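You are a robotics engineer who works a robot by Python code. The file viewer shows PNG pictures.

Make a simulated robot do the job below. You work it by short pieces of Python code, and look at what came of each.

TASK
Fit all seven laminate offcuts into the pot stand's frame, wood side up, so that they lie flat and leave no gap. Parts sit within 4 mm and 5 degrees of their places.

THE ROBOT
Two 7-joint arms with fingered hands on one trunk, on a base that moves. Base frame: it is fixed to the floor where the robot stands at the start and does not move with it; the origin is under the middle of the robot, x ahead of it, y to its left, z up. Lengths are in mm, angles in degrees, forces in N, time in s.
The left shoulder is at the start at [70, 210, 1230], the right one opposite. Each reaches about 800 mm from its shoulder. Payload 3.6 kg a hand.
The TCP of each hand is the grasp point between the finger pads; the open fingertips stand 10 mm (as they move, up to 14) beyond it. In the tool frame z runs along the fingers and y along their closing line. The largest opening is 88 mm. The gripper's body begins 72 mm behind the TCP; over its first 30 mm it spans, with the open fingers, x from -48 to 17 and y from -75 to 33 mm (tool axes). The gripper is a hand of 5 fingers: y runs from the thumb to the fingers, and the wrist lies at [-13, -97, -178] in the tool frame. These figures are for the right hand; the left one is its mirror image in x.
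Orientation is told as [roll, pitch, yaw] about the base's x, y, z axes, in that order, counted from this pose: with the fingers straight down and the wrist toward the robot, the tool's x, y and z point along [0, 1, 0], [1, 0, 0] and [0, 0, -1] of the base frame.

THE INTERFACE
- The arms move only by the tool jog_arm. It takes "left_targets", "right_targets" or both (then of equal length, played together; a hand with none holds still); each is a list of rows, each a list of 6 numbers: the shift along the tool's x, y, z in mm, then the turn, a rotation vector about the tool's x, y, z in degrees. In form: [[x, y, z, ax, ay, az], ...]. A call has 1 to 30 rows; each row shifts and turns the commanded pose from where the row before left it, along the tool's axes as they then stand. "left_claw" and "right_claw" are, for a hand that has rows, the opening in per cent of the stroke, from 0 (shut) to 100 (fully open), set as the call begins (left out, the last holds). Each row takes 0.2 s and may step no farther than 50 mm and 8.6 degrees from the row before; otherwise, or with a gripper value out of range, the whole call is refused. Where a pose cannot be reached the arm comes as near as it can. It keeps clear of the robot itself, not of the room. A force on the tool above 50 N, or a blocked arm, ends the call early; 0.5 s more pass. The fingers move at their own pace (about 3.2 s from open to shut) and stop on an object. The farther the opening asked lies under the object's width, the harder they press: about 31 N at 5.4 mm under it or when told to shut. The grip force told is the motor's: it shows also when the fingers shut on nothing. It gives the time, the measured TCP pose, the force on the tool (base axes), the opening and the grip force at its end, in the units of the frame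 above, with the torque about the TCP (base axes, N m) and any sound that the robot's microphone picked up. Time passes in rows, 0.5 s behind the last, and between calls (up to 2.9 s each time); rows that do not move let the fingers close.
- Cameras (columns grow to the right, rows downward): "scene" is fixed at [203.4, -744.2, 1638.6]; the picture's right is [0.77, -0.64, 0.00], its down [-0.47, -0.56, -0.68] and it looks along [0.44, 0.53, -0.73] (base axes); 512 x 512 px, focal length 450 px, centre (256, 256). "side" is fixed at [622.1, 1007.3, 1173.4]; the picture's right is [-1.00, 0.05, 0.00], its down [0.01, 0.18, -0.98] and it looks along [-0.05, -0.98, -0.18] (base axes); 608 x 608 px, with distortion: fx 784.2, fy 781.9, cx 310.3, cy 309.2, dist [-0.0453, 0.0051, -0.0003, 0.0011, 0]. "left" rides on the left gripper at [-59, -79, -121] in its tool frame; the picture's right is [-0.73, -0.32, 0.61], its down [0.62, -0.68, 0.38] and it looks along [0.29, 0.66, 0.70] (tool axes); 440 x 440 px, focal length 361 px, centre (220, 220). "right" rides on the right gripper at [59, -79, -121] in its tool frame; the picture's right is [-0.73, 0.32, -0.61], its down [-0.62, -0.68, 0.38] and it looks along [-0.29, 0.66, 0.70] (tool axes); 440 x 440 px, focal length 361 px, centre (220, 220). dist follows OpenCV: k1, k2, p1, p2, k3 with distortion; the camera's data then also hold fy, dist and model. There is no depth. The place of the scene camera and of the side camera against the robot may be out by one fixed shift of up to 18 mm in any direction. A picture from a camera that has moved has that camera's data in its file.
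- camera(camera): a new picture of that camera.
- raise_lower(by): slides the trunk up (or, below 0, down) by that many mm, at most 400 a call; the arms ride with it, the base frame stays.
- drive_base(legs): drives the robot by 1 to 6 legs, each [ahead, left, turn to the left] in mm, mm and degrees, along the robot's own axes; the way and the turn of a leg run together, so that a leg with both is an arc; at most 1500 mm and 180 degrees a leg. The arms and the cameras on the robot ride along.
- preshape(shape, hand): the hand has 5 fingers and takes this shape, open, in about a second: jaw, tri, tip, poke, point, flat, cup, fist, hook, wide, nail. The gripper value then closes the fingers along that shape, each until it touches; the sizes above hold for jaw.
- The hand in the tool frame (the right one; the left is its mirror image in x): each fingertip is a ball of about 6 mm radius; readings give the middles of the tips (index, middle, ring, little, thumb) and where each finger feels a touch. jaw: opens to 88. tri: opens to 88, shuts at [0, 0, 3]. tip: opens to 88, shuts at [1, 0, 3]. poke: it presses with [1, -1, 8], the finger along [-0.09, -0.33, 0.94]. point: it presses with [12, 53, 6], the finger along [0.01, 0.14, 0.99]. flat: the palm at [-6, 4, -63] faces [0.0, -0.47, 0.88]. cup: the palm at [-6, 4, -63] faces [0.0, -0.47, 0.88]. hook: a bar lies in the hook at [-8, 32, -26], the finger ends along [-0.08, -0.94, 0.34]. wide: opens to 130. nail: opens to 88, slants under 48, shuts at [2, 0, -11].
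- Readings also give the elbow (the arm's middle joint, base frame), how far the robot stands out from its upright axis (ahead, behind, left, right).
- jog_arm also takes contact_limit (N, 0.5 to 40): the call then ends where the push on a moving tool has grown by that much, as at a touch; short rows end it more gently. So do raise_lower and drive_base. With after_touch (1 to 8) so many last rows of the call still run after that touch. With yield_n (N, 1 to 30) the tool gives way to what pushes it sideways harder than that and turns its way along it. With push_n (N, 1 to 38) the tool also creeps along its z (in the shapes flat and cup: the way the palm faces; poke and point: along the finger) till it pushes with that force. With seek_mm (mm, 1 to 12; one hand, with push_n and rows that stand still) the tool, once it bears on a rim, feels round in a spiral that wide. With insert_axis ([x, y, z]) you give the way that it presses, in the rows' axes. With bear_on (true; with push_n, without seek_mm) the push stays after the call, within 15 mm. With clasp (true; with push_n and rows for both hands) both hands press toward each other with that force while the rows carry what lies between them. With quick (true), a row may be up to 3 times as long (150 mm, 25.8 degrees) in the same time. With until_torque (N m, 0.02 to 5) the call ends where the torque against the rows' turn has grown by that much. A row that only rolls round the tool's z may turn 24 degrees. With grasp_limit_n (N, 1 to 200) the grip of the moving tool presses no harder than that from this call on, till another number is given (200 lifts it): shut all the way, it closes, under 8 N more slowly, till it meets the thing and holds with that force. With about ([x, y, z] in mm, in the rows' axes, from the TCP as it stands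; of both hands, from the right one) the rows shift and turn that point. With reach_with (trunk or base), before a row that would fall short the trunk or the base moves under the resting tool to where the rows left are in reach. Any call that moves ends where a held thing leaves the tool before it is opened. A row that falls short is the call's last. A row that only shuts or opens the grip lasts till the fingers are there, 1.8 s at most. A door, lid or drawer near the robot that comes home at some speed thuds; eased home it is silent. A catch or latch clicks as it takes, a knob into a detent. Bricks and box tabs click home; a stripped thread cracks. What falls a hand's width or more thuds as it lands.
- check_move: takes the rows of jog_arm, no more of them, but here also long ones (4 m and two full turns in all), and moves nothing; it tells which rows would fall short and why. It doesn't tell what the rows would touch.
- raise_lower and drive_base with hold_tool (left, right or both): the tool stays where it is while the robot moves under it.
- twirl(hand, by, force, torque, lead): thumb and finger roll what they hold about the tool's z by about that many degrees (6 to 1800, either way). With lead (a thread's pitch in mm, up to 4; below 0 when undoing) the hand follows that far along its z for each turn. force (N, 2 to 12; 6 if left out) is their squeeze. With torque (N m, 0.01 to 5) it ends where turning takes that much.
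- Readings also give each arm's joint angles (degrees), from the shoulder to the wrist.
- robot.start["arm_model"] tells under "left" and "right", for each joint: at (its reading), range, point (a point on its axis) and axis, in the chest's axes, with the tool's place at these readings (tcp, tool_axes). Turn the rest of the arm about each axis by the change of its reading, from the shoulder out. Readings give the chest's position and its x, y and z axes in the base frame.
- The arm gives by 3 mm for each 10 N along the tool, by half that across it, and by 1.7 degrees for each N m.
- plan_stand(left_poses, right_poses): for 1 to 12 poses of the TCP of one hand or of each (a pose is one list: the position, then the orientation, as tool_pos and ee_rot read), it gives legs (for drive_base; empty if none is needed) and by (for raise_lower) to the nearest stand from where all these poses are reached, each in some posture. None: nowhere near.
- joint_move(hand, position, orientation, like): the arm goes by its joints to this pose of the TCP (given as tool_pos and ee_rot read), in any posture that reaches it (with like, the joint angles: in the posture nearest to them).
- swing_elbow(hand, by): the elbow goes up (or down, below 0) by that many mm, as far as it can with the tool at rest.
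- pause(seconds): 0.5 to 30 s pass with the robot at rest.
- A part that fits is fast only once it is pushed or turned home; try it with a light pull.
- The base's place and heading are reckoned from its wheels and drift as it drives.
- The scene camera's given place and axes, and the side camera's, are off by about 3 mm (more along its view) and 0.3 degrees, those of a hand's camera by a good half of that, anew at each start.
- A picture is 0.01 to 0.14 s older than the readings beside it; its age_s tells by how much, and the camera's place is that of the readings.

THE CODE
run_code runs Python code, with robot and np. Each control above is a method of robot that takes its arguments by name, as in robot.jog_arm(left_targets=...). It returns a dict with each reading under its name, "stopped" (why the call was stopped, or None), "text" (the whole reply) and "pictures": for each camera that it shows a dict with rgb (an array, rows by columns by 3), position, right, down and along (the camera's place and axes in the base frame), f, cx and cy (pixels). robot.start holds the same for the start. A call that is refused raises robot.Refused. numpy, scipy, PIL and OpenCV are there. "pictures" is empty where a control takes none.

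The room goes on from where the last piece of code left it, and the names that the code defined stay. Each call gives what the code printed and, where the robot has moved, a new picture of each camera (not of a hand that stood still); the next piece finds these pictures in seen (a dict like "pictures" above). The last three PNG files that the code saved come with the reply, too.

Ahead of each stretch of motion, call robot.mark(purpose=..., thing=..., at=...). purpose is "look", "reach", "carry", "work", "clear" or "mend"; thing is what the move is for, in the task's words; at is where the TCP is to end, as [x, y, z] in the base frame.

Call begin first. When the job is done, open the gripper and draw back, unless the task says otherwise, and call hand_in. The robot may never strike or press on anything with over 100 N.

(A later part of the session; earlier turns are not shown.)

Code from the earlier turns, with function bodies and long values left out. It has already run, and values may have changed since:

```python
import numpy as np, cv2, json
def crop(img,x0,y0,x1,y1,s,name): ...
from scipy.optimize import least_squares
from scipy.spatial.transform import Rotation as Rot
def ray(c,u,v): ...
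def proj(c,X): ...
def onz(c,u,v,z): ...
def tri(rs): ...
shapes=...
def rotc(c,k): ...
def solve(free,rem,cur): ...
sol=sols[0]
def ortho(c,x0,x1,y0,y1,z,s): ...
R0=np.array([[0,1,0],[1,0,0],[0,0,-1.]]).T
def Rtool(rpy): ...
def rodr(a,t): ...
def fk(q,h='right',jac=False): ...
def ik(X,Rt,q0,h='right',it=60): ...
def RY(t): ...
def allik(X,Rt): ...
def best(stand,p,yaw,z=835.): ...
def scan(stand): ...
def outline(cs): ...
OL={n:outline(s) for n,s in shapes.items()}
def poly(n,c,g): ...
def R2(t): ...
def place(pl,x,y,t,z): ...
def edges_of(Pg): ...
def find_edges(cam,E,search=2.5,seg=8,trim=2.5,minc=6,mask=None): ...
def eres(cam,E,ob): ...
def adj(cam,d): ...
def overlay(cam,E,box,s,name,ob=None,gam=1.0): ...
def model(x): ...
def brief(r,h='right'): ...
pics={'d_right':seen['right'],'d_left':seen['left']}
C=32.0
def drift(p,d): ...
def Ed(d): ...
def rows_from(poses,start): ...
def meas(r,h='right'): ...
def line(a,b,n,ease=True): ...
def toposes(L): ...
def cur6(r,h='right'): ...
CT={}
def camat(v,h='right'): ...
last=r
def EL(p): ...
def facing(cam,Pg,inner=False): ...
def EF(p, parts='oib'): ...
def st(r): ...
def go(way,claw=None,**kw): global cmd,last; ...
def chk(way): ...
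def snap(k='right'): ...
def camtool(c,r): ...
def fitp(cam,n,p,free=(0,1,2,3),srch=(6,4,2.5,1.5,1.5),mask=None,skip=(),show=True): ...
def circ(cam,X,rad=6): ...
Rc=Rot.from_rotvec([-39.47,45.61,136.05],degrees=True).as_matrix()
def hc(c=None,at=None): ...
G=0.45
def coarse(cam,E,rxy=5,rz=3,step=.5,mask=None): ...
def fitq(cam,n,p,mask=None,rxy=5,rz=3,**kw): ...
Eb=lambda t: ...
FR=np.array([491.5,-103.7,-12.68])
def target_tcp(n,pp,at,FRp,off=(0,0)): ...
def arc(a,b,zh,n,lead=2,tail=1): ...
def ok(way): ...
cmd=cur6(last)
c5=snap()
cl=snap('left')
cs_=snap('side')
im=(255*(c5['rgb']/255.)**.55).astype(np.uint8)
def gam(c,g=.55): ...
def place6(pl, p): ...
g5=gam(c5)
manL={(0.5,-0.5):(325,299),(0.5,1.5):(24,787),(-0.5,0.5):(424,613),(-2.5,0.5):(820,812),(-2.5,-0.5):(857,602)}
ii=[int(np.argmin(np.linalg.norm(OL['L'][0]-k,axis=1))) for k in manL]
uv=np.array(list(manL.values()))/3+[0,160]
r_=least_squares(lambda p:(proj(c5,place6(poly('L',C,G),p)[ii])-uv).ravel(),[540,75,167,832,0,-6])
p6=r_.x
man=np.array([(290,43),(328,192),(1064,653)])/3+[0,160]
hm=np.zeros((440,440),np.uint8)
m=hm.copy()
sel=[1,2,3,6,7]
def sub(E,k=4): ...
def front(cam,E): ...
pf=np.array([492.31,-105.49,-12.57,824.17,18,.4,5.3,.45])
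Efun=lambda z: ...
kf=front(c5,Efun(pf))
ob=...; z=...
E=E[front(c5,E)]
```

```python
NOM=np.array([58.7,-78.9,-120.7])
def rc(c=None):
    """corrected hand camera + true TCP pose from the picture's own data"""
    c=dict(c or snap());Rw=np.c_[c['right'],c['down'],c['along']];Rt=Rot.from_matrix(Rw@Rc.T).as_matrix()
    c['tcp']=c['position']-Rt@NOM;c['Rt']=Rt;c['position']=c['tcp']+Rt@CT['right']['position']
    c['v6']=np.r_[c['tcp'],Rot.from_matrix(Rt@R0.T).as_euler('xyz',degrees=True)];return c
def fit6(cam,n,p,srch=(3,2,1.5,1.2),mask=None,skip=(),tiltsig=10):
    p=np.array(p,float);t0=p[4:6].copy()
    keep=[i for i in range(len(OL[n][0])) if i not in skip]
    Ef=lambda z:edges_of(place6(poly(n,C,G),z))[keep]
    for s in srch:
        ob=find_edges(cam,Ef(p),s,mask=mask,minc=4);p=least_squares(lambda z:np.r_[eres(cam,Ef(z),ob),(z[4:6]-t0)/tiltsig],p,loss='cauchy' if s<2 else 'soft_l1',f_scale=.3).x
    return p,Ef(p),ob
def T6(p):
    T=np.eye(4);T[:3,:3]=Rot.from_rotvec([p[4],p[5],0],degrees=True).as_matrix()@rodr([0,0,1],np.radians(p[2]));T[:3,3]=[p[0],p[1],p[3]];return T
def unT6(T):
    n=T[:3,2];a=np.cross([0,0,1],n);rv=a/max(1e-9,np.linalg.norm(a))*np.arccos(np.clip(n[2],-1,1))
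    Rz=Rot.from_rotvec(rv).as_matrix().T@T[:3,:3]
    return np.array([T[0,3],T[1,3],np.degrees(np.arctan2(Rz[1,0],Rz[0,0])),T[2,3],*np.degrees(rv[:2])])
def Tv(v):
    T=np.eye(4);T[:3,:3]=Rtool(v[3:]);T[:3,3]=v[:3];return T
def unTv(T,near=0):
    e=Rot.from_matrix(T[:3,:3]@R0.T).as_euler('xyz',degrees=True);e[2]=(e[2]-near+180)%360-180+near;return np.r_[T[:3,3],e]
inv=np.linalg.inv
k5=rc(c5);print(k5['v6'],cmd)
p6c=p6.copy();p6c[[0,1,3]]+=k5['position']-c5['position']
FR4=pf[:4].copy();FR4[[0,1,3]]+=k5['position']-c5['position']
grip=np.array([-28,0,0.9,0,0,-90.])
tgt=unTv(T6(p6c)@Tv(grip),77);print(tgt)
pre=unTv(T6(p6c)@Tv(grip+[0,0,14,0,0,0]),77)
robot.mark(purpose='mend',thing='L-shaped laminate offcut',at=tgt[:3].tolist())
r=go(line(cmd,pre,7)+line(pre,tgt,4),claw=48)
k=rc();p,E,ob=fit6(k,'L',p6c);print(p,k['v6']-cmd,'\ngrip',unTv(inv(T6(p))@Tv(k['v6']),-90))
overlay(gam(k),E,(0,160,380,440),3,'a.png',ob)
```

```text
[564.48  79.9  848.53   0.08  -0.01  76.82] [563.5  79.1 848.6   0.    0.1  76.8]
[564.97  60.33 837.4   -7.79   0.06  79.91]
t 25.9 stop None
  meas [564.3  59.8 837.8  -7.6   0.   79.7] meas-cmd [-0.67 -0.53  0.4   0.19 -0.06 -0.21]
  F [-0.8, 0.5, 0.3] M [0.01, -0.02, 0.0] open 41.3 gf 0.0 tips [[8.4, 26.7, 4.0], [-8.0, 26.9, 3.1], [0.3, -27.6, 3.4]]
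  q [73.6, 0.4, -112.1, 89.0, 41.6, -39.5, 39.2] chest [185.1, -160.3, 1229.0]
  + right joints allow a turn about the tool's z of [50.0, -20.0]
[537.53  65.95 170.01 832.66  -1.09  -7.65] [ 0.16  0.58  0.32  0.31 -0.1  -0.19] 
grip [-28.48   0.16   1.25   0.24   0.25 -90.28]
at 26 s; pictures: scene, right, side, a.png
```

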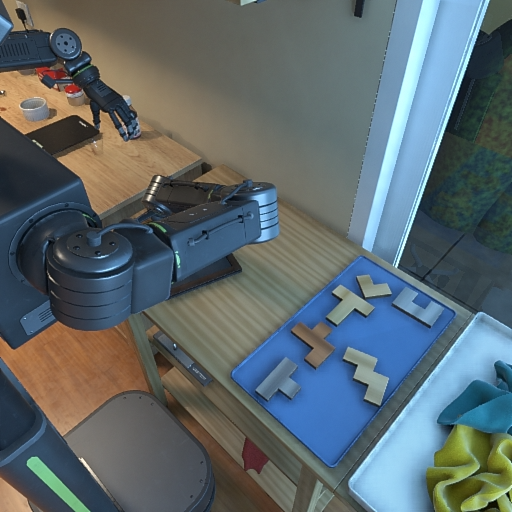

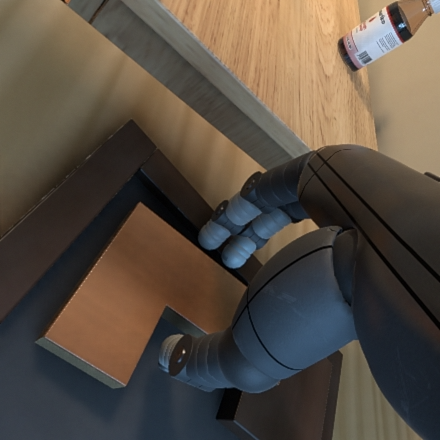

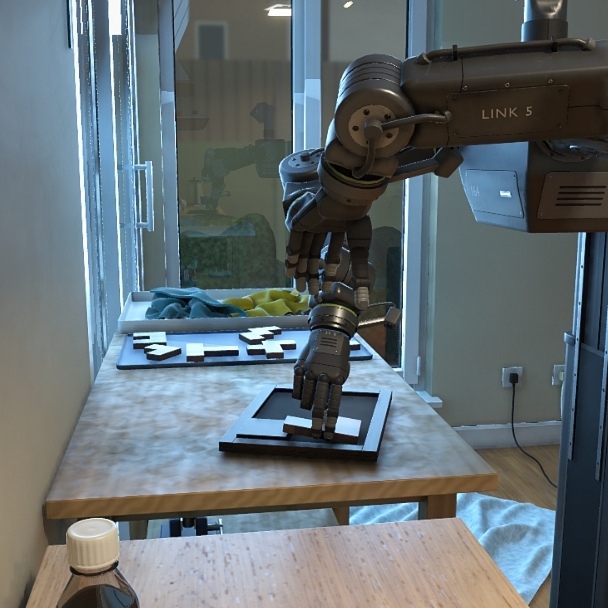

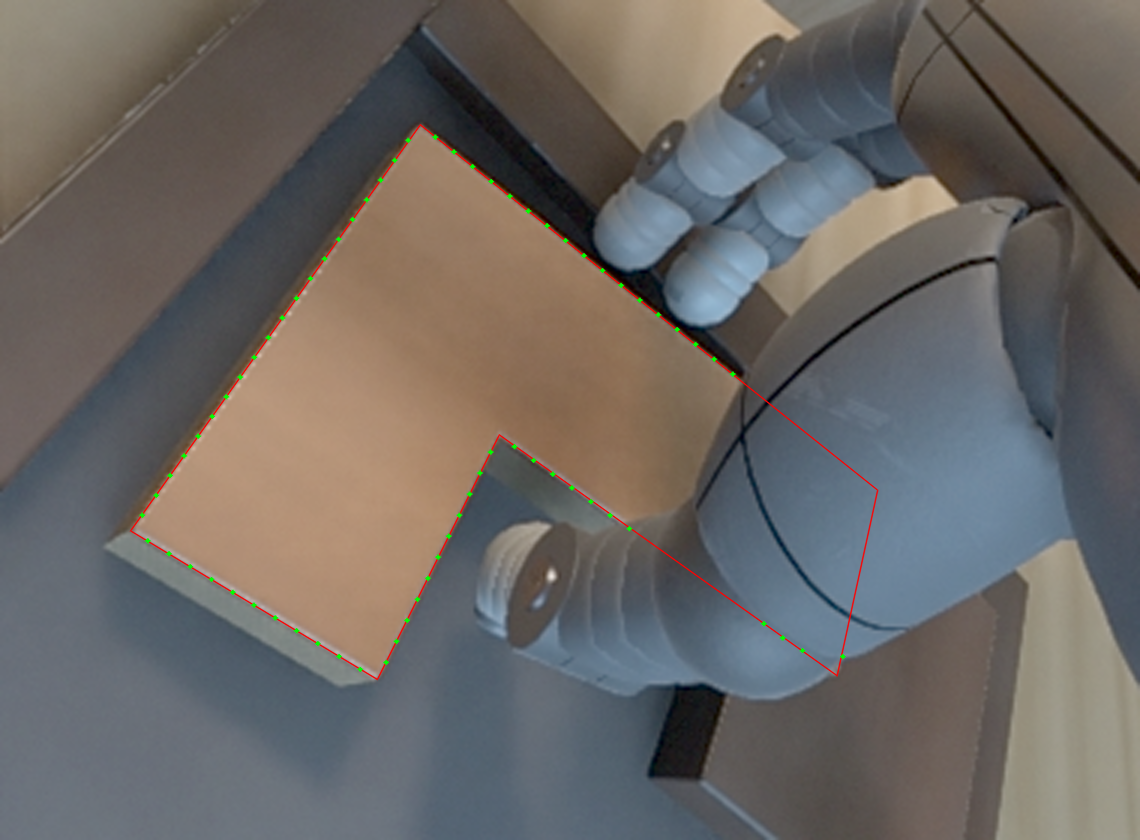

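```python
def inhand(n,Tg,show=True,mask=None):
    """Tg: piece pose in tool frame (4x4). refit from a new picture"""
    k=rc();p,E,ob=fit6(k,n,unT6(Tv(k['v6'])@Tg),mask=mask)
    Tg=inv(Tv(k['v6']))@T6(p)
    if show:print('   grip',unTv(inv(Tg)),len(ob),np.median(np.abs(eres(k,E,ob))).round(2))
    return Tg,k,E,ob
def gr(r): print(r['t'],r['stopped'],r['right_opening'],r['right_gripper_force'],np.array(r['right_fingertips'])[[0,1,4]].tolist(),r.get('right_touch'),r.get('right_mean force'))
Tg=inv(Tv(k['v6']))@T6(p)
r=go([cmd],claw=0,grasp_limit_n=10);Tg,k,E,ob=inhand('L',Tg)
r=go([cmd+[0,0,3,0,0,0]]);Tg,k,E,ob=inhand('L',Tg)
for i in range(2):
    r=robot.pause(seconds=1);gr(r);Tg,k,E,ob=inhand('L',Tg)
overlay(gam(k),E,(0,160,380,440),3,'a.png',ob)
```

```text
t 27.6 stop None
  meas [564.5  59.6 837.8  -7.6   0.   79.7] meas-cmd [-0.47 -0.73  0.4   0.19 -0.06 -0.21]
  F [0.0, 0.1, 0.8] M [0.0, 0.0, -0.01] open 24.5 gf 9.5 tips [[7.5, 17.4, 3.5], [-7.1, 18.7, 3.2], [0.3, -20.8, 3.5]]
  q [73.6, 0.5, -112.1, 89.0, 41.6, -39.5, 39.2] chest [185.1, -160.2, 1229.0]
  + right_mean force [0.08, -0.02, 0.18]
  + right_touch [[8.0, 13.9, 4.6], [-7.7, 13.7, 3.5], None, None, [0.8, -16.7, 2.8]]
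  + right joints allow a turn about the tool's z of [50.0, -20.0]
   grip [-28.94  -0.3    1.07   0.45   0.94 -92.35] 36 0.04
t 28.4 stop None
  meas [564.7  60.5 841.9  -7.6   0.   79.7] meas-cmd [-0.27  0.17  1.5   0.19 -0.06 -0.21]
  F [0.2, 0.3, 0.4] M [0.0, 0.01, 0.01] open 24.2 gf 10.0 tips [[7.5, 17.4, 3.5], [-7.1, 18.7, 3.2], [0.3, -20.8, 3.5]]
  q [74.0, 0.5, -111.9, 89.3, 42.0, -39.8, 39.1] chest [185.2, -160.3, 1229.0]
  + right_touch [[8.7, 13.9, 4.5], [-6.7, 13.9, 3.1], None, None, [0.4, -16.5, 2.7]]
  + right joints allow a turn about the tool's z of [50.0, -20.0]
   grip [-28.68   1.44   2.89   1.47  -0.85 -91.95] 40 0.05
29.4 None 24.2 10.0 [[7.5, 17.4, 3.5], [-7.1, 18.7, 3.2], [0.3, -20.8, 3.5]] [[7.5, 14.3, 4.3], [-7.2, 13.4, 3.6], None, None, [-0.1, -16.8, 3.2]] [0.21, -0.04, -0.4]
   grip [-28.56   1.82   3.93   2.13  -2.51 -91.79] 36 0.04
30.4 None 24.2 9.4 [[7.5, 17.4, 3.5], [-7.1, 18.7, 3.2], [1.0, -21.5, 3.0]] [[8.0, 14.2, 3.7], [-6.2, 14.2, 3.3], None, None, [1.3, -17.3, 4.5]] [0.1, -0.07, -0.3]
   grip [-28.89   3.35   5.2    2.62  -6.51 -90.21] 40 0.09
at 30 s; pictures: scene, right, side, a.png
```

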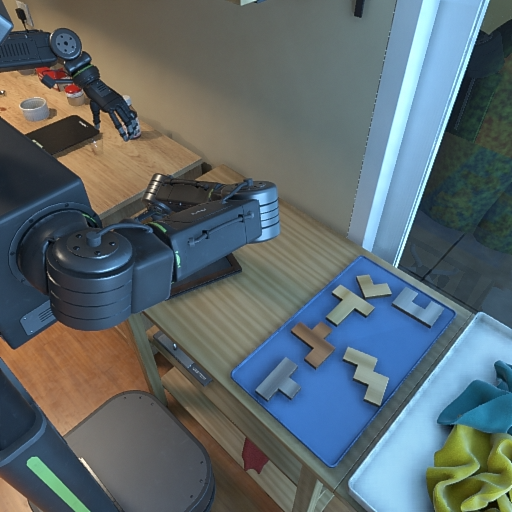

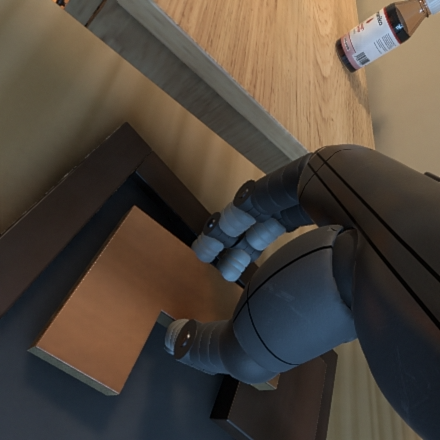

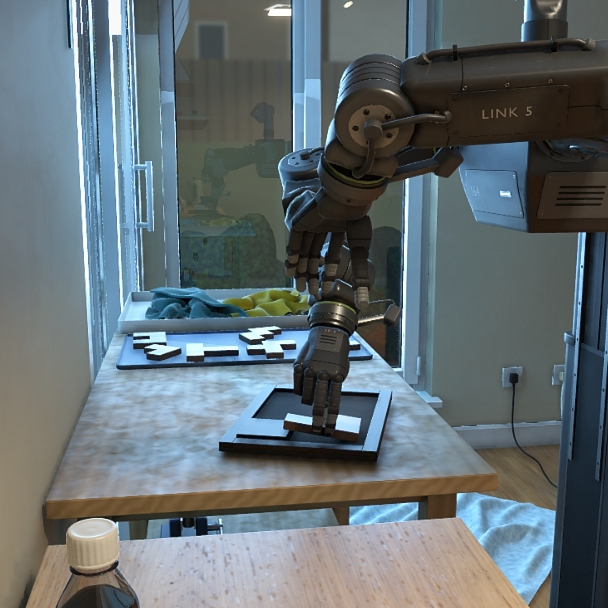

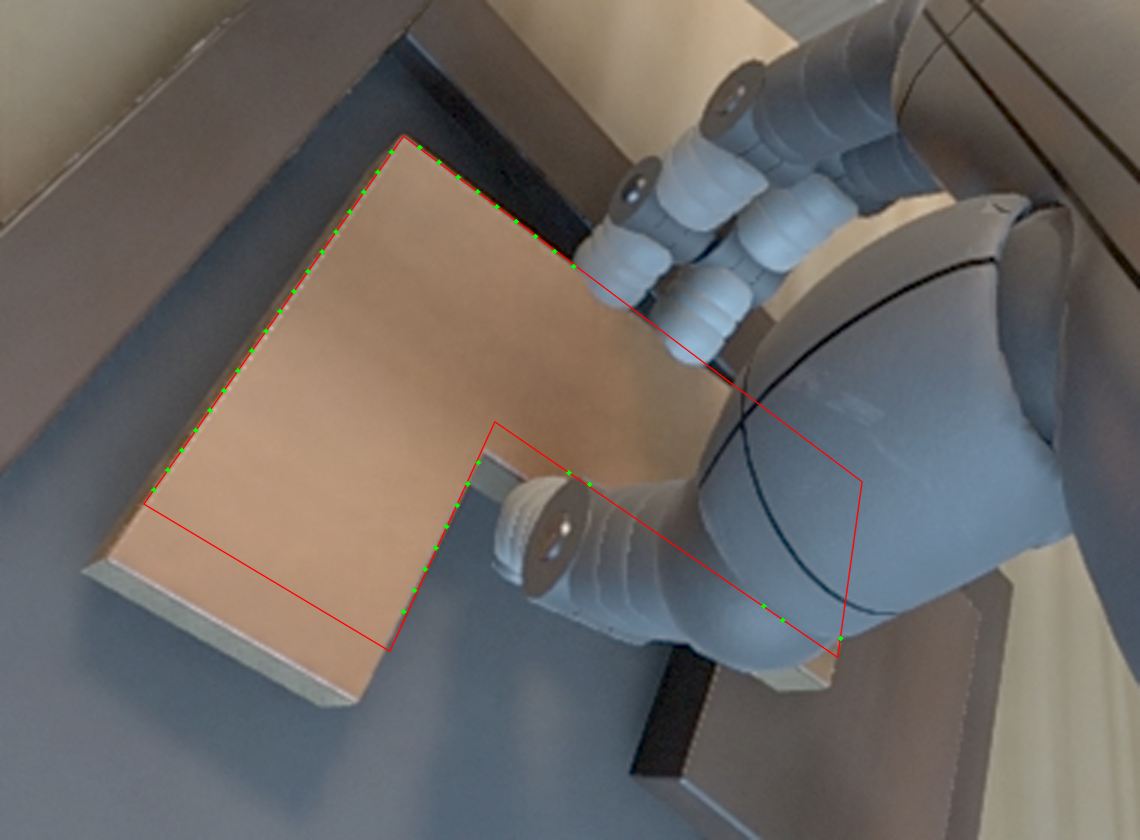

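```python
ALL=[]
def snap(k='right'):
    c=robot.camera(camera=k)['pictures'][k];ALL.append((k,c));return c
def fitw(k,n,p,mask=None,rxy=5,rz=3,tiltsig=10,skip=()):
    p=np.array(p,float);p[[0,1,3]]+=coarse(k,edges_of(place6(poly(n,C,G),p)),rxy,rz,mask=mask)
    return fit6(k,n,p,srch=(4,3,2,1.5,1.2),mask=mask,tiltsig=tiltsig,skip=skip)
def inhand(n,Tg,c=None,show=True,mask=None,rxy=3,rz=2):
    k=rc(c);p,E,ob=fitw(k,n,unT6(Tv(k['v6'])@Tg),mask=mask,rxy=rxy,rz=rz)
    Tg=inv(Tv(k['v6']))@T6(p)
    if show:print('   grip',unTv(inv(Tg)),len(ob),np.median(np.abs(eres(k,E,ob))).round(2))
    return Tg,k,E,ob
Tg,k,E,ob=inhand('L',inv(Tv(np.array([-28.5,-2,1,0,0,-90.5]))),seen['right'])
Tg,k,E,ob=inhand('L',Tg)
for i in range(2):
    r=robot.pause(seconds=.5);gr(r);Tg,k,E,ob=inhand('L',Tg)
overlay(gam(k),E,(0,160,380,440),3,'a.png',ob)
crop(snap('side')['rgb'],255,390,385,465,8,'c.png')
```

```text
grip [-29.28  -2.51   1.42   0.41   1.61 -90.87] 63 0.04
   grip [-29.28  -2.51   1.42   0.41   1.61 -90.87] 63 0.04
30.9 None 24.2 10.1 [[7.5, 17.4, 3.5], [-7.1, 18.7, 3.2], [1.0, -21.5, 3.0]] [[8.1, 14.4, 4.3], [-7.3, 14.4, 3.2], None, None, [0.9, -16.4, 3.4]] [-0.42, -0.07, -0.68]
   grip [-29.28  -2.51   1.43   0.42   1.61 -90.87] 63 0.04
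31.5 None 24.2 10.2 [[7.5, 17.4, 3.5], [-7.1, 18.7, 3.2], [1.0, -21.5, 3.0]] [[7.9, 14.0, 4.2], [-7.0, 13.7, 2.4], None, None, [1.0, -16.5, 2.9]] [0.04, -0.6, -0.49]
   grip [-29.28  -2.52   1.42   0.41   1.6  -90.87] 63 0.04
at 31 s; pictures: scene, side, a.png, c.png
```

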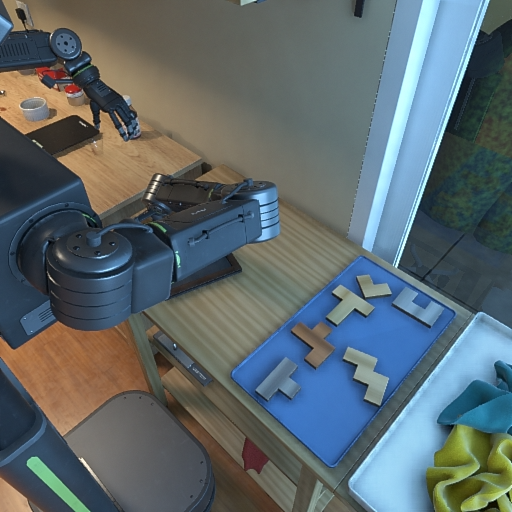

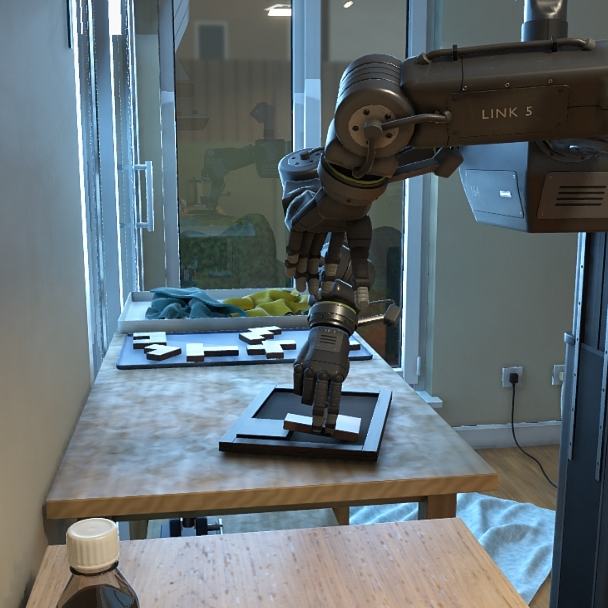

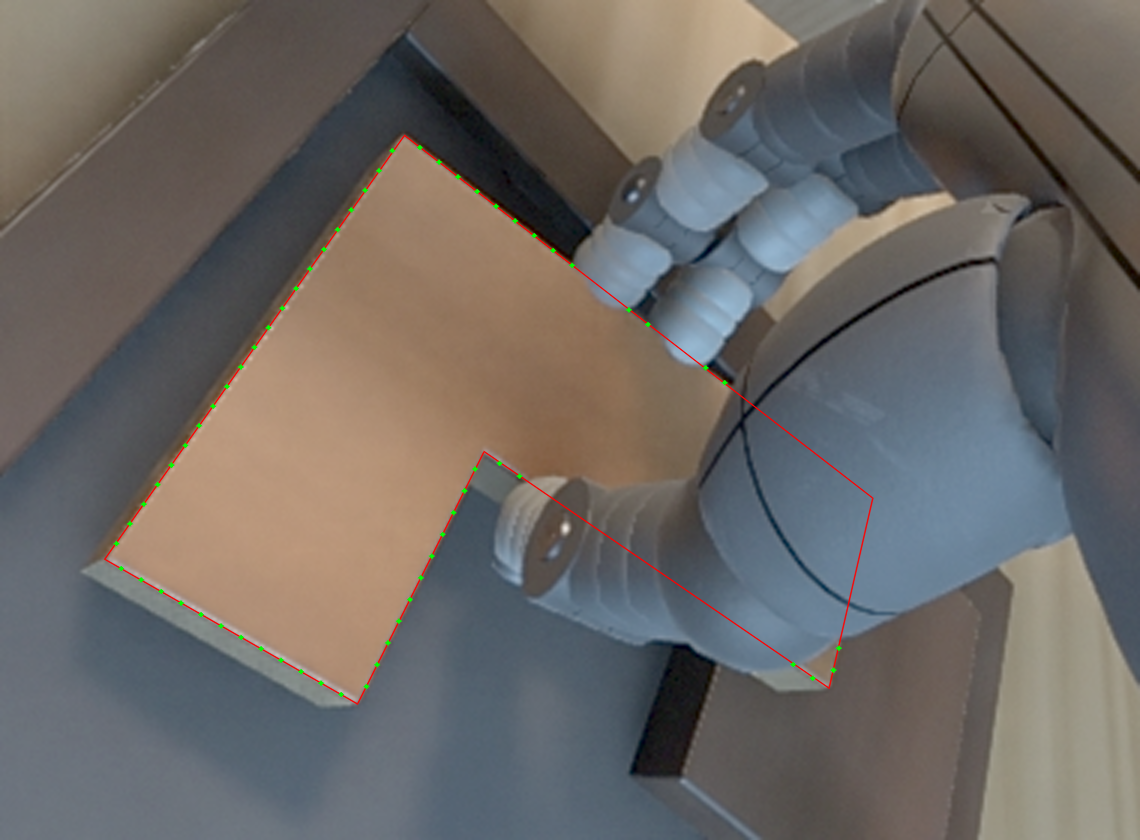

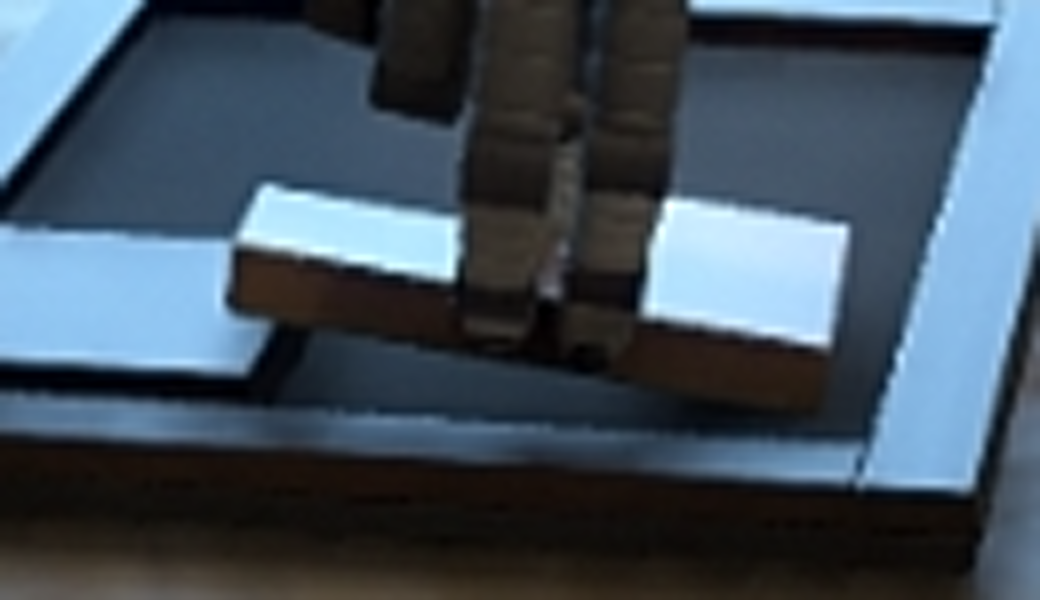

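```python
TH=11.3
def want(n,Tg,F,off=(0,0),zb=0.,dth=0.):
    """TCP pose that puts piece n at its place + off (frame axes), its bottom zb above the rim top. F=(x,y,theta,zrim)"""
    k,an,_=sol[n];pos=F[:2]+R2(F[2])@(np.array(an)*C+off)
    return unTv(T6([*pos,F[2]+90*k+dth,F[3]+zb+TH,0,0])@inv(Tg),cmd[5])
print(FR4,rc()['v6']-cmd)
a=want('L',Tg,FR4,(-2,-2.5),9);b=want('L',Tg,FR4,(-1.5,-2),2.5);print(cmd,a,b)
robot.mark(purpose='mend',thing='L-shaped laminate offcut',at=want('L',Tg,FR4,(0,0),-3)[:3].tolist())
r=go(line(cmd,a,5)+line(a,b,3))
Tg,k,E,ob=inhand('L',Tg);print(k['v6']-cmd)
Ef=sub(EF(np.r_[FR4,18,.3,5.3,.45]));Ef=Ef[front(k,Ef)]
overlay(gam(k),np.r_[E,Ef],(0,130,380,440),3,'a.png',ob)
```

```text
[ 491.49 -104.75  -12.59  824.9 ] [-0.08  0.56  0.36  0.29 -0.04 -0.32]
[564.97  60.33 840.4   -7.79   0.06  79.91] [559.97  76.7  846.62   0.41   1.6   76.54] [560.57  77.08 840.12   0.41   1.6   76.54]
t 33.4 stop None
  meas [562.1  77.9 842.5   0.3   1.5  76.5] meas-cmd [ 1.53  0.82  2.38 -0.11 -0.1  -0.04]
  F [0.8, 0.1, -0.9] M [0.01, 0.0, 0.01] open 24.2 gf 9.9 tips [[7.5, 17.4, 3.5], [-7.1, 18.7, 3.2], [1.0, -21.5, 3.0]]
  q [69.1, -0.9, -104.9, 82.8, 52.8, -41.0, 29.9] chest [184.8, -160.4, 1229.0]
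  + right_touch [[8.0, 14.2, 3.4], [-7.0, 13.8, 2.5], None, None, [1.2, -17.0, 4.3]]
  + right joints allow a turn about the tool's z of [70.0, -70.0]
   grip [-29.31  -2.52   1.45   0.47   1.69 -90.86] 63 0.03
[ 0.8   0.18  3.45  0.07 -0.24 -0.17]
at 33 s; pictures: scene, right, side, a.png
```

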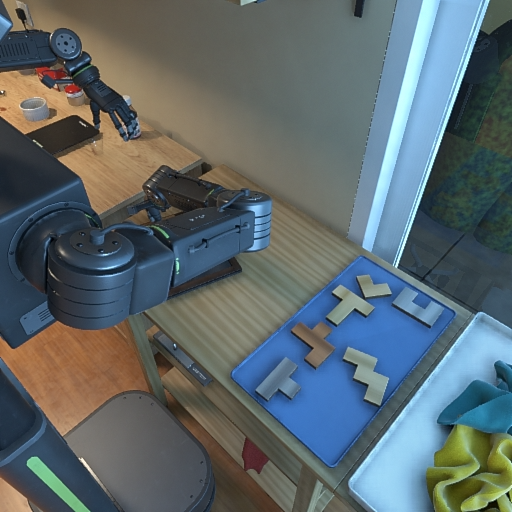

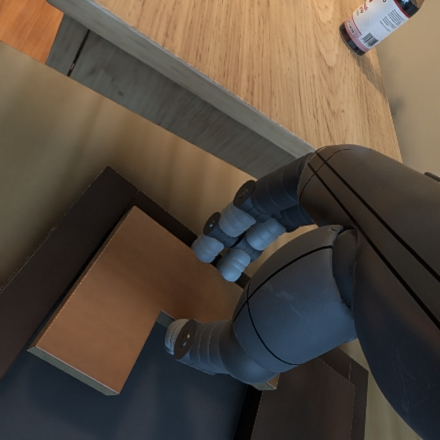

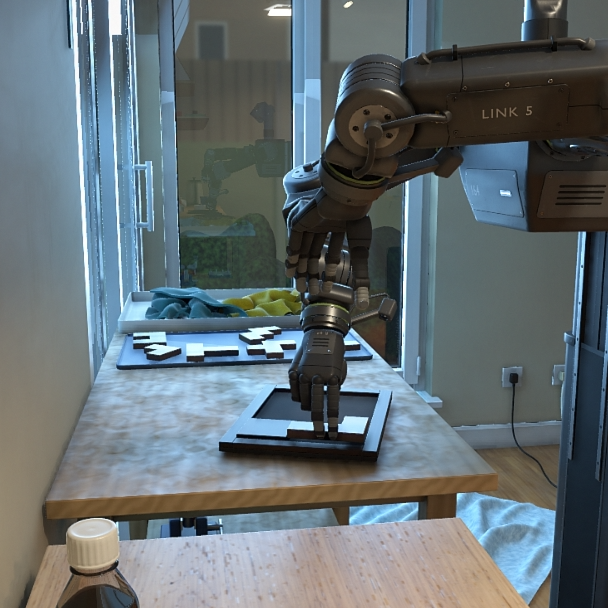

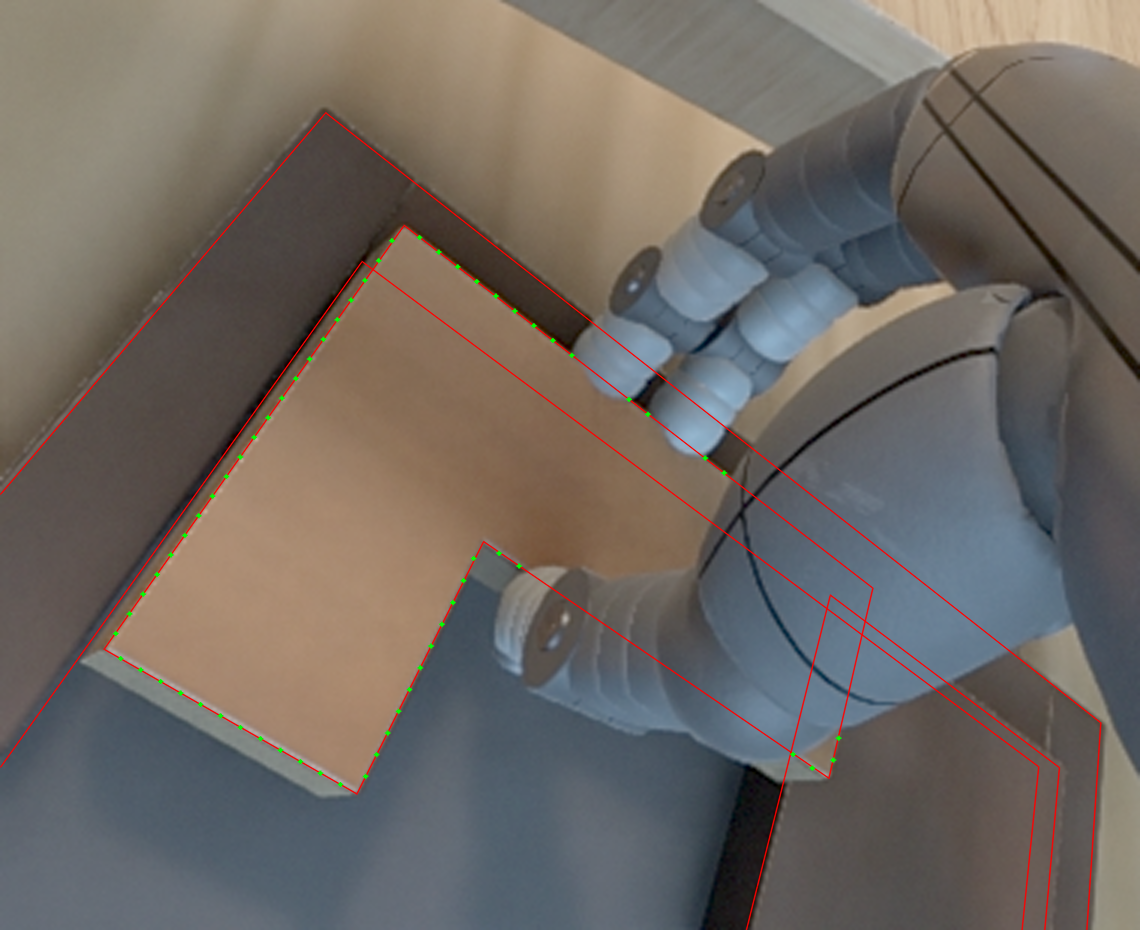

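```python
HM=np.zeros((440,440),np.uint8)
cv2.fillPoly(HM,[np.array([(160,335),(168,315),(235,315),(240,285),(220,285),(186,250),(205,205),(250,170),(310,140),(440,140),(440,440),(385,440),(350,345),(290,378),(240,385),(170,365)])],1)
INN=.2;BZ=5.3
def frameE(F6,parts='oib'):
    E=[]
    if 'o' in parts:E.append(sub(edges_of(place6(poly('R',C,-18),F6))))
    if 'i' in parts:E.append(sub(edges_of(place6(poly('R',C,-INN),F6))))
    if 'b' in parts:E.append(edges_of(place6(poly('B',C,G),F6)+[0,0,BZ]))
    return np.concatenate(E)
def prism_mask(k,pl,p,h=TH,m=None):
    m=np.zeros(k['rgb'].shape[:2],np.uint8) if m is None else m
    A=place6(pl,p);a=proj(k,A);b=proj(k,A-[0,0,h])
    cv2.fillPoly(m,[a.astype(np.int32)],1)
    for i in range(len(a)):
        j=(i+1)%len(a);cv2.fillPoly(m,[np.array([a[i],a[j],b[j],b[i]]).astype(np.int32)],1)
    return m
def fitframe(k,F,mask,parts='oib',tsig=.03,rxy=2,rz=2):
    g=gam(k);F6=np.r_[F[:4],0,0];kf=front(k,frameE(F6,parts));Ef=lambda z:frameE(z,parts)[kf]
    if rxy:F6[[0,1,3]]+=coarse(g,Ef(F6),rxy,rz,mask=mask)
    for s in(2.5,2,1.5,1.2):
        ob=find_edges(g,Ef(F6),s,minc=3,mask=mask)
        F6=least_squares(lambda z:np.r_[eres(g,Ef(z),ob),z[4:6]/tsig*.3],F6,loss='soft_l1',f_scale=.3).x
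    return F6,Ef(F6),ob
def rel(n,p,F6):
    q=unT6(inv(T6(F6))@T6(p));k,an,_=sol[n]
    cen=np.mean(shapes[n],0)*C
    d=q[:2]+R2(q[2])@cen-(np.array(an)*C+R2(90*k)@cen)
    return np.r_[d,(q[2]-90*k+180)%360-180,q[3]-TH,q[4:6]]
Tg,k,E,ob=inhand('L',Tg);print(k['v6']-cmd)
p=unT6(Tv(k['v6'])@Tg)
m=prism_mask(k,poly('L',C,0),p,m=HM.copy())>0
F6,Ef,obf=fitframe(k,FR4,m);print(F6,len(obf),np.median(np.abs(eres(k,Ef,obf))))
print('rel du,dv,dth,zb,tilts',rel('L',p,F6))
overlay(gam(k),np.r_[E,Ef],(0,130,380,440),3,'a.png',obf)
```

```text
grip [-29.31  -2.52   1.45   0.46   1.68 -90.86] 63 0.03
[ 0.8   0.18  3.45  0.07 -0.24 -0.17]
[ 491.36 -105.24  -12.4   826.57    0.     -0.02] 50 0.18640909113568727
rel du,dv,dth,zb,tilts [-0.19 -1.2  -0.37  4.21  0.31  0.03]
at 33 s; pictures: a.png
```

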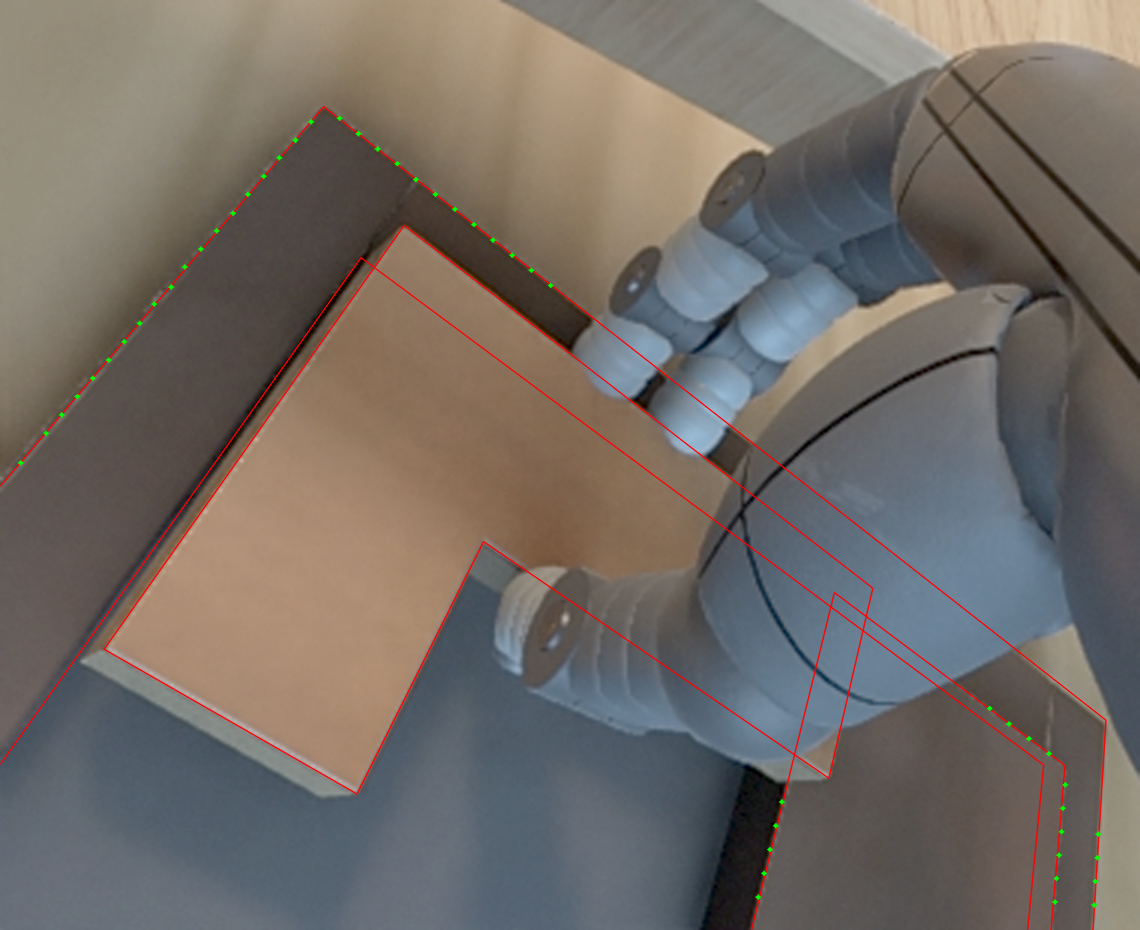

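```python
def measure(n,others=(),show=True,box=(0,130,380,440),c=None):
    global Tg,FR4
    Tg,k,E,ob=inhand(n,Tg,c)
    p=unT6(Tv(k['v6'])@Tg)
    m=prism_mask(k,poly(n,C,0),p,m=HM.copy())>0
    F6,Ef,obf=fitframe(k,FR4,m);FR4=F6[:4].copy()
    e=rel(n,p,F6)
    print('   cam-cmd',k['v6']-cmd,'frame',F6[:4],len(obf),np.median(np.abs(eres(k,Ef,obf))).round(2));print('   REL du,dv,dth,zb,tilts',e)
    if show:overlay(gam(k),np.r_[E,Ef],box,3,'a.png',np.r_[ob,obf])
    return e
def step(du=0,dv=0,dz=0,dth=0,tu=0,tv=0):
    T=Tv(cmd);Rf=rodr([0,0,1],np.radians(FR4[2]))
    T[:3,3]+=Rf@[du,dv,dz];T[:3,:3]=Rot.from_rotvec(Rf@[tu,tv,dth],degrees=True).as_matrix()@T[:3,:3]
    return unTv(T,cmd[5])
r=go(line(cmd,step(0.1,0,-2.5,.37),2));e=measure('L')
```

```text
t 34.2 stop None
  meas [562.4  77.3 839.4   0.4   1.4  76.8] meas-cmd [ 1.74  0.25  1.78 -0.01 -0.2  -0.11]
  F [0.9, -0.9, -0.7] M [-0.01, 0.03, -0.02] open 24.2 gf 10.0 tips [[7.5, 17.4, 3.5], [-7.1, 18.7, 3.2], [1.0, -21.5, 3.0]]
  q [68.9, -1.0, -105.2, 82.3, 53.4, -40.5, 29.0] chest [184.8, -160.5, 1229.0]
  + right_touch [[8.3, 13.9, 4.0], [-6.6, 13.5, 2.7], None, None, [1.0, -16.7, 3.6]]
  + right joints allow a turn about the tool's z of [70.0, -70.0]
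   grip [-29.31  -2.52   1.46   0.45   1.7  -90.87] 63 0.04
   cam-cmd [ 1.5  -0.37  2.11  0.04 -0.11 -0.07] frame [ 492.55 -105.28  -12.4   825.14] 45 0.15
   REL du,dv,dth,zb,tilts [-0.36 -1.85  0.11  1.74  0.18  0.08]
at 34 s; pictures: scene, side, a.png
```

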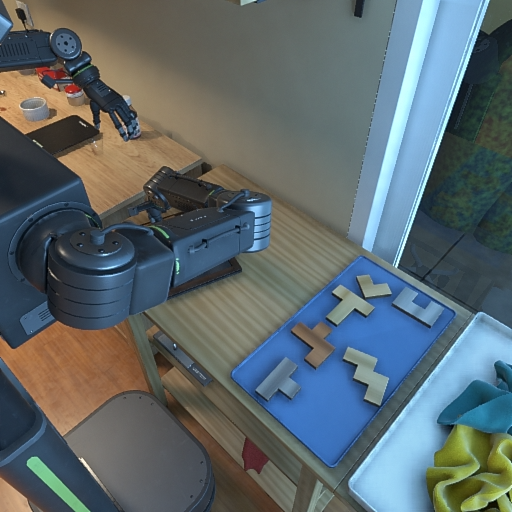

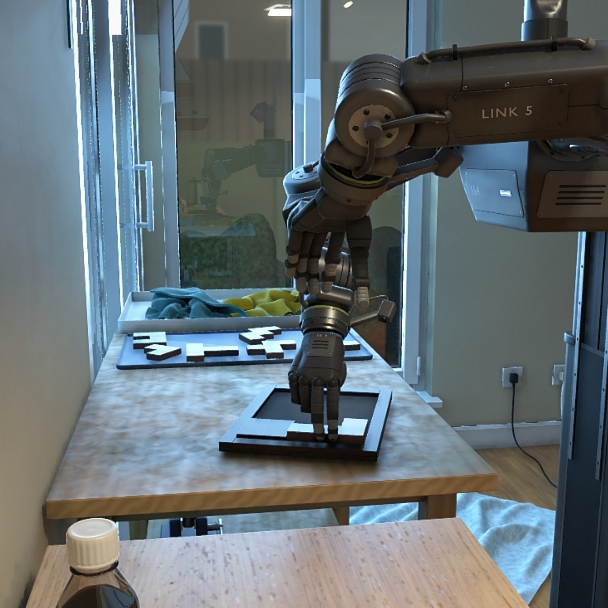

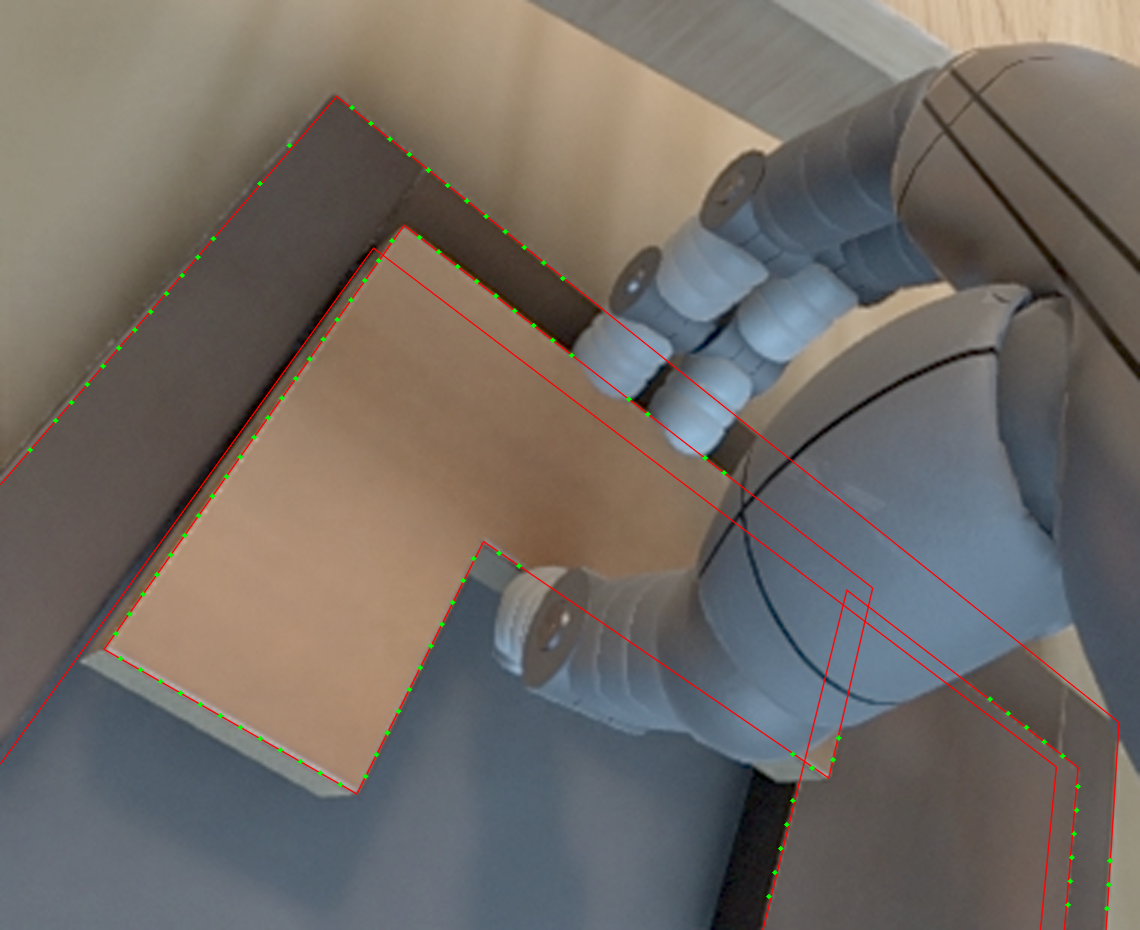

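```python
r=go([step(.5,.3,-.8),step(.5,.6,-2.6),step(.5,.8,-4.6)],contact_limit=4);e=measure('L')
```

```text
t 35.1 stop None
  meas [562.6  77.  835.5   0.5   1.4  76.9] meas-cmd [ 1.28 -0.73  2.48  0.09 -0.2  -0.01]
  F [-1.3, 0.3, 2.6] M [0.08, 0.0, 0.03] open 24.3 gf 9.9 tips [[7.5, 17.4, 3.5], [-7.1, 18.7, 3.2], [1.0, -21.5, 3.0]]
  q [68.5, -1.2, -105.3, 81.6, 53.3, -40.0, 28.6] chest [184.5, -160.6, 1229.1]
  + right_touch [[6.3, 15.9, 5.8], [-7.4, 14.0, 2.5], None, None, [1.1, -16.7, 4.1]]
  + right joints allow a turn about the tool's z of [70.0, -70.0]
   grip [-29.29  -2.7    1.42   0.19   2.01 -91.  ] 63 0.06
   cam-cmd [ 0.77  0.4   2.69  0.07 -0.2  -0.03] frame [ 491.26 -104.23  -12.46  825.04] 51 0.23
   REL du,dv,dth,zb,tilts [ 0.61 -1.37  0.33 -2.01  0.58  0.37]
at 35 s; pictures: scene, right, side, a.png
```

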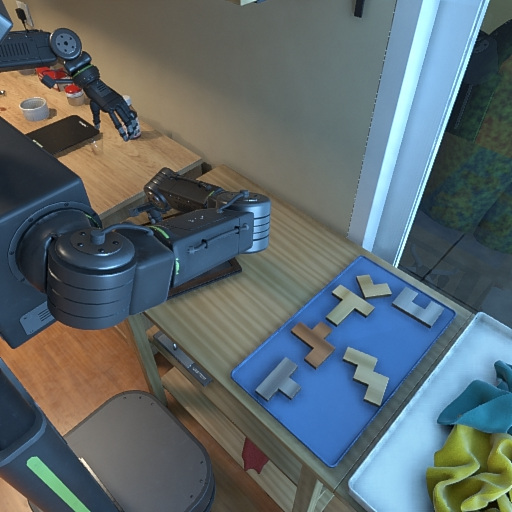

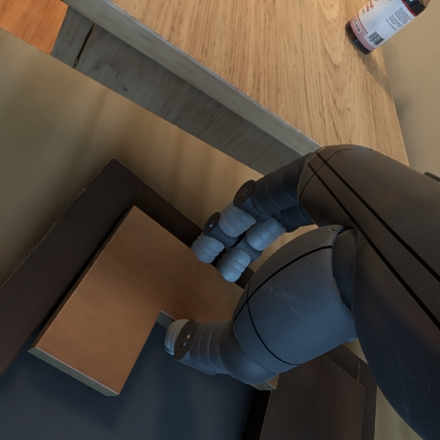

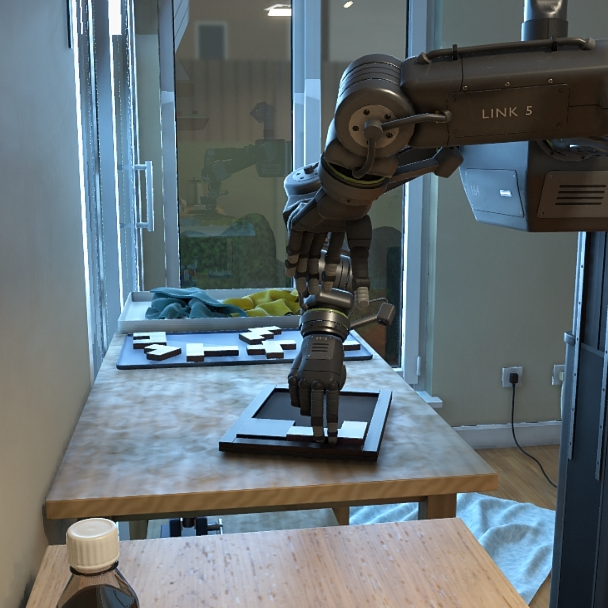

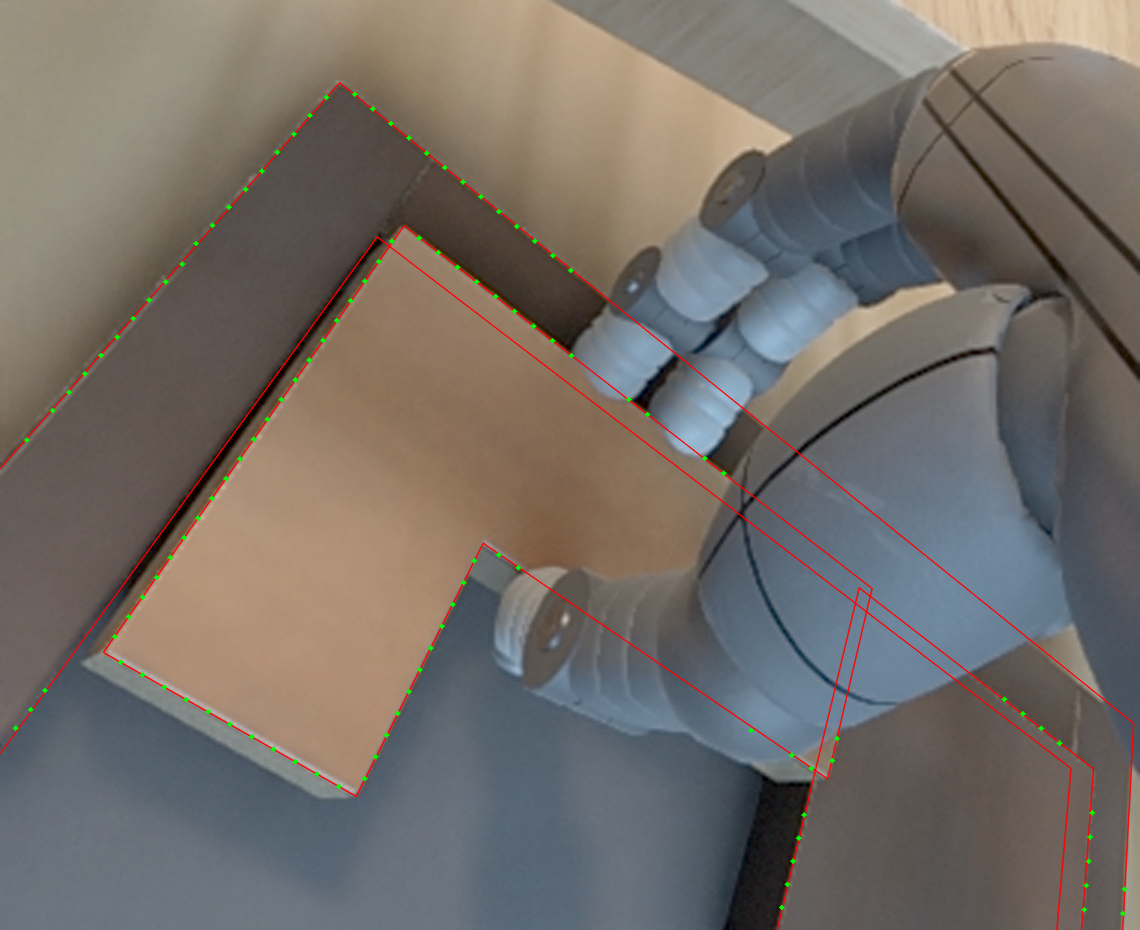

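```python
robot.mark(purpose='clear',thing='L-shaped laminate offcut',at=(cmd[:3]+[0,0,1]).tolist())
r=go([step(0,.3,.5),step(0,.3,.7)],claw=46)
Tg=inv(Tv(np.array([-29.3,-1.5,6,0.4,1.6,-90.8])))
e=measure('L')
crop(snap('side')['rgb'],205,370,405,475,6,'c.png')
```

```text
t 37.0 stop None
  meas [562.9  76.9 835.3   0.3   1.2  76.8] meas-cmd [ 1.51 -1.12  1.58 -0.11 -0.4  -0.11]
  F [-0.3, -0.5, 3.0] M [0.06, -0.05, 0.0] open 41.5 gf 0.0 tips [[6.7, 25.9, 3.3], [-6.9, 25.2, 3.2], [-0.1, -26.3, 1.7]]
  q [68.4, -1.2, -105.3, 81.5, 53.1, -40.0, 28.7] chest [184.5, -159.8, 1230.4]
  + right_touch [None, [-10.5, 24.9, 9.3], None, None, None]
  + right joints allow a turn about the tool's z of [70.0, -70.0]
   grip [-30.2   -3.41   4.63  -0.02   1.42 -92.61] 67 0.03
   cam-cmd [ 1.   -0.04  1.83  0.02 -0.26 -0.08] frame [ 491.49 -104.43  -12.37  825.23] 48 0.16
   REL du,dv,dth,zb,tilts [ 0.3  -2.24  1.8  -5.42  0.08  0.48]
at 37 s; pictures: scene, right, side, a.png, c.png
```

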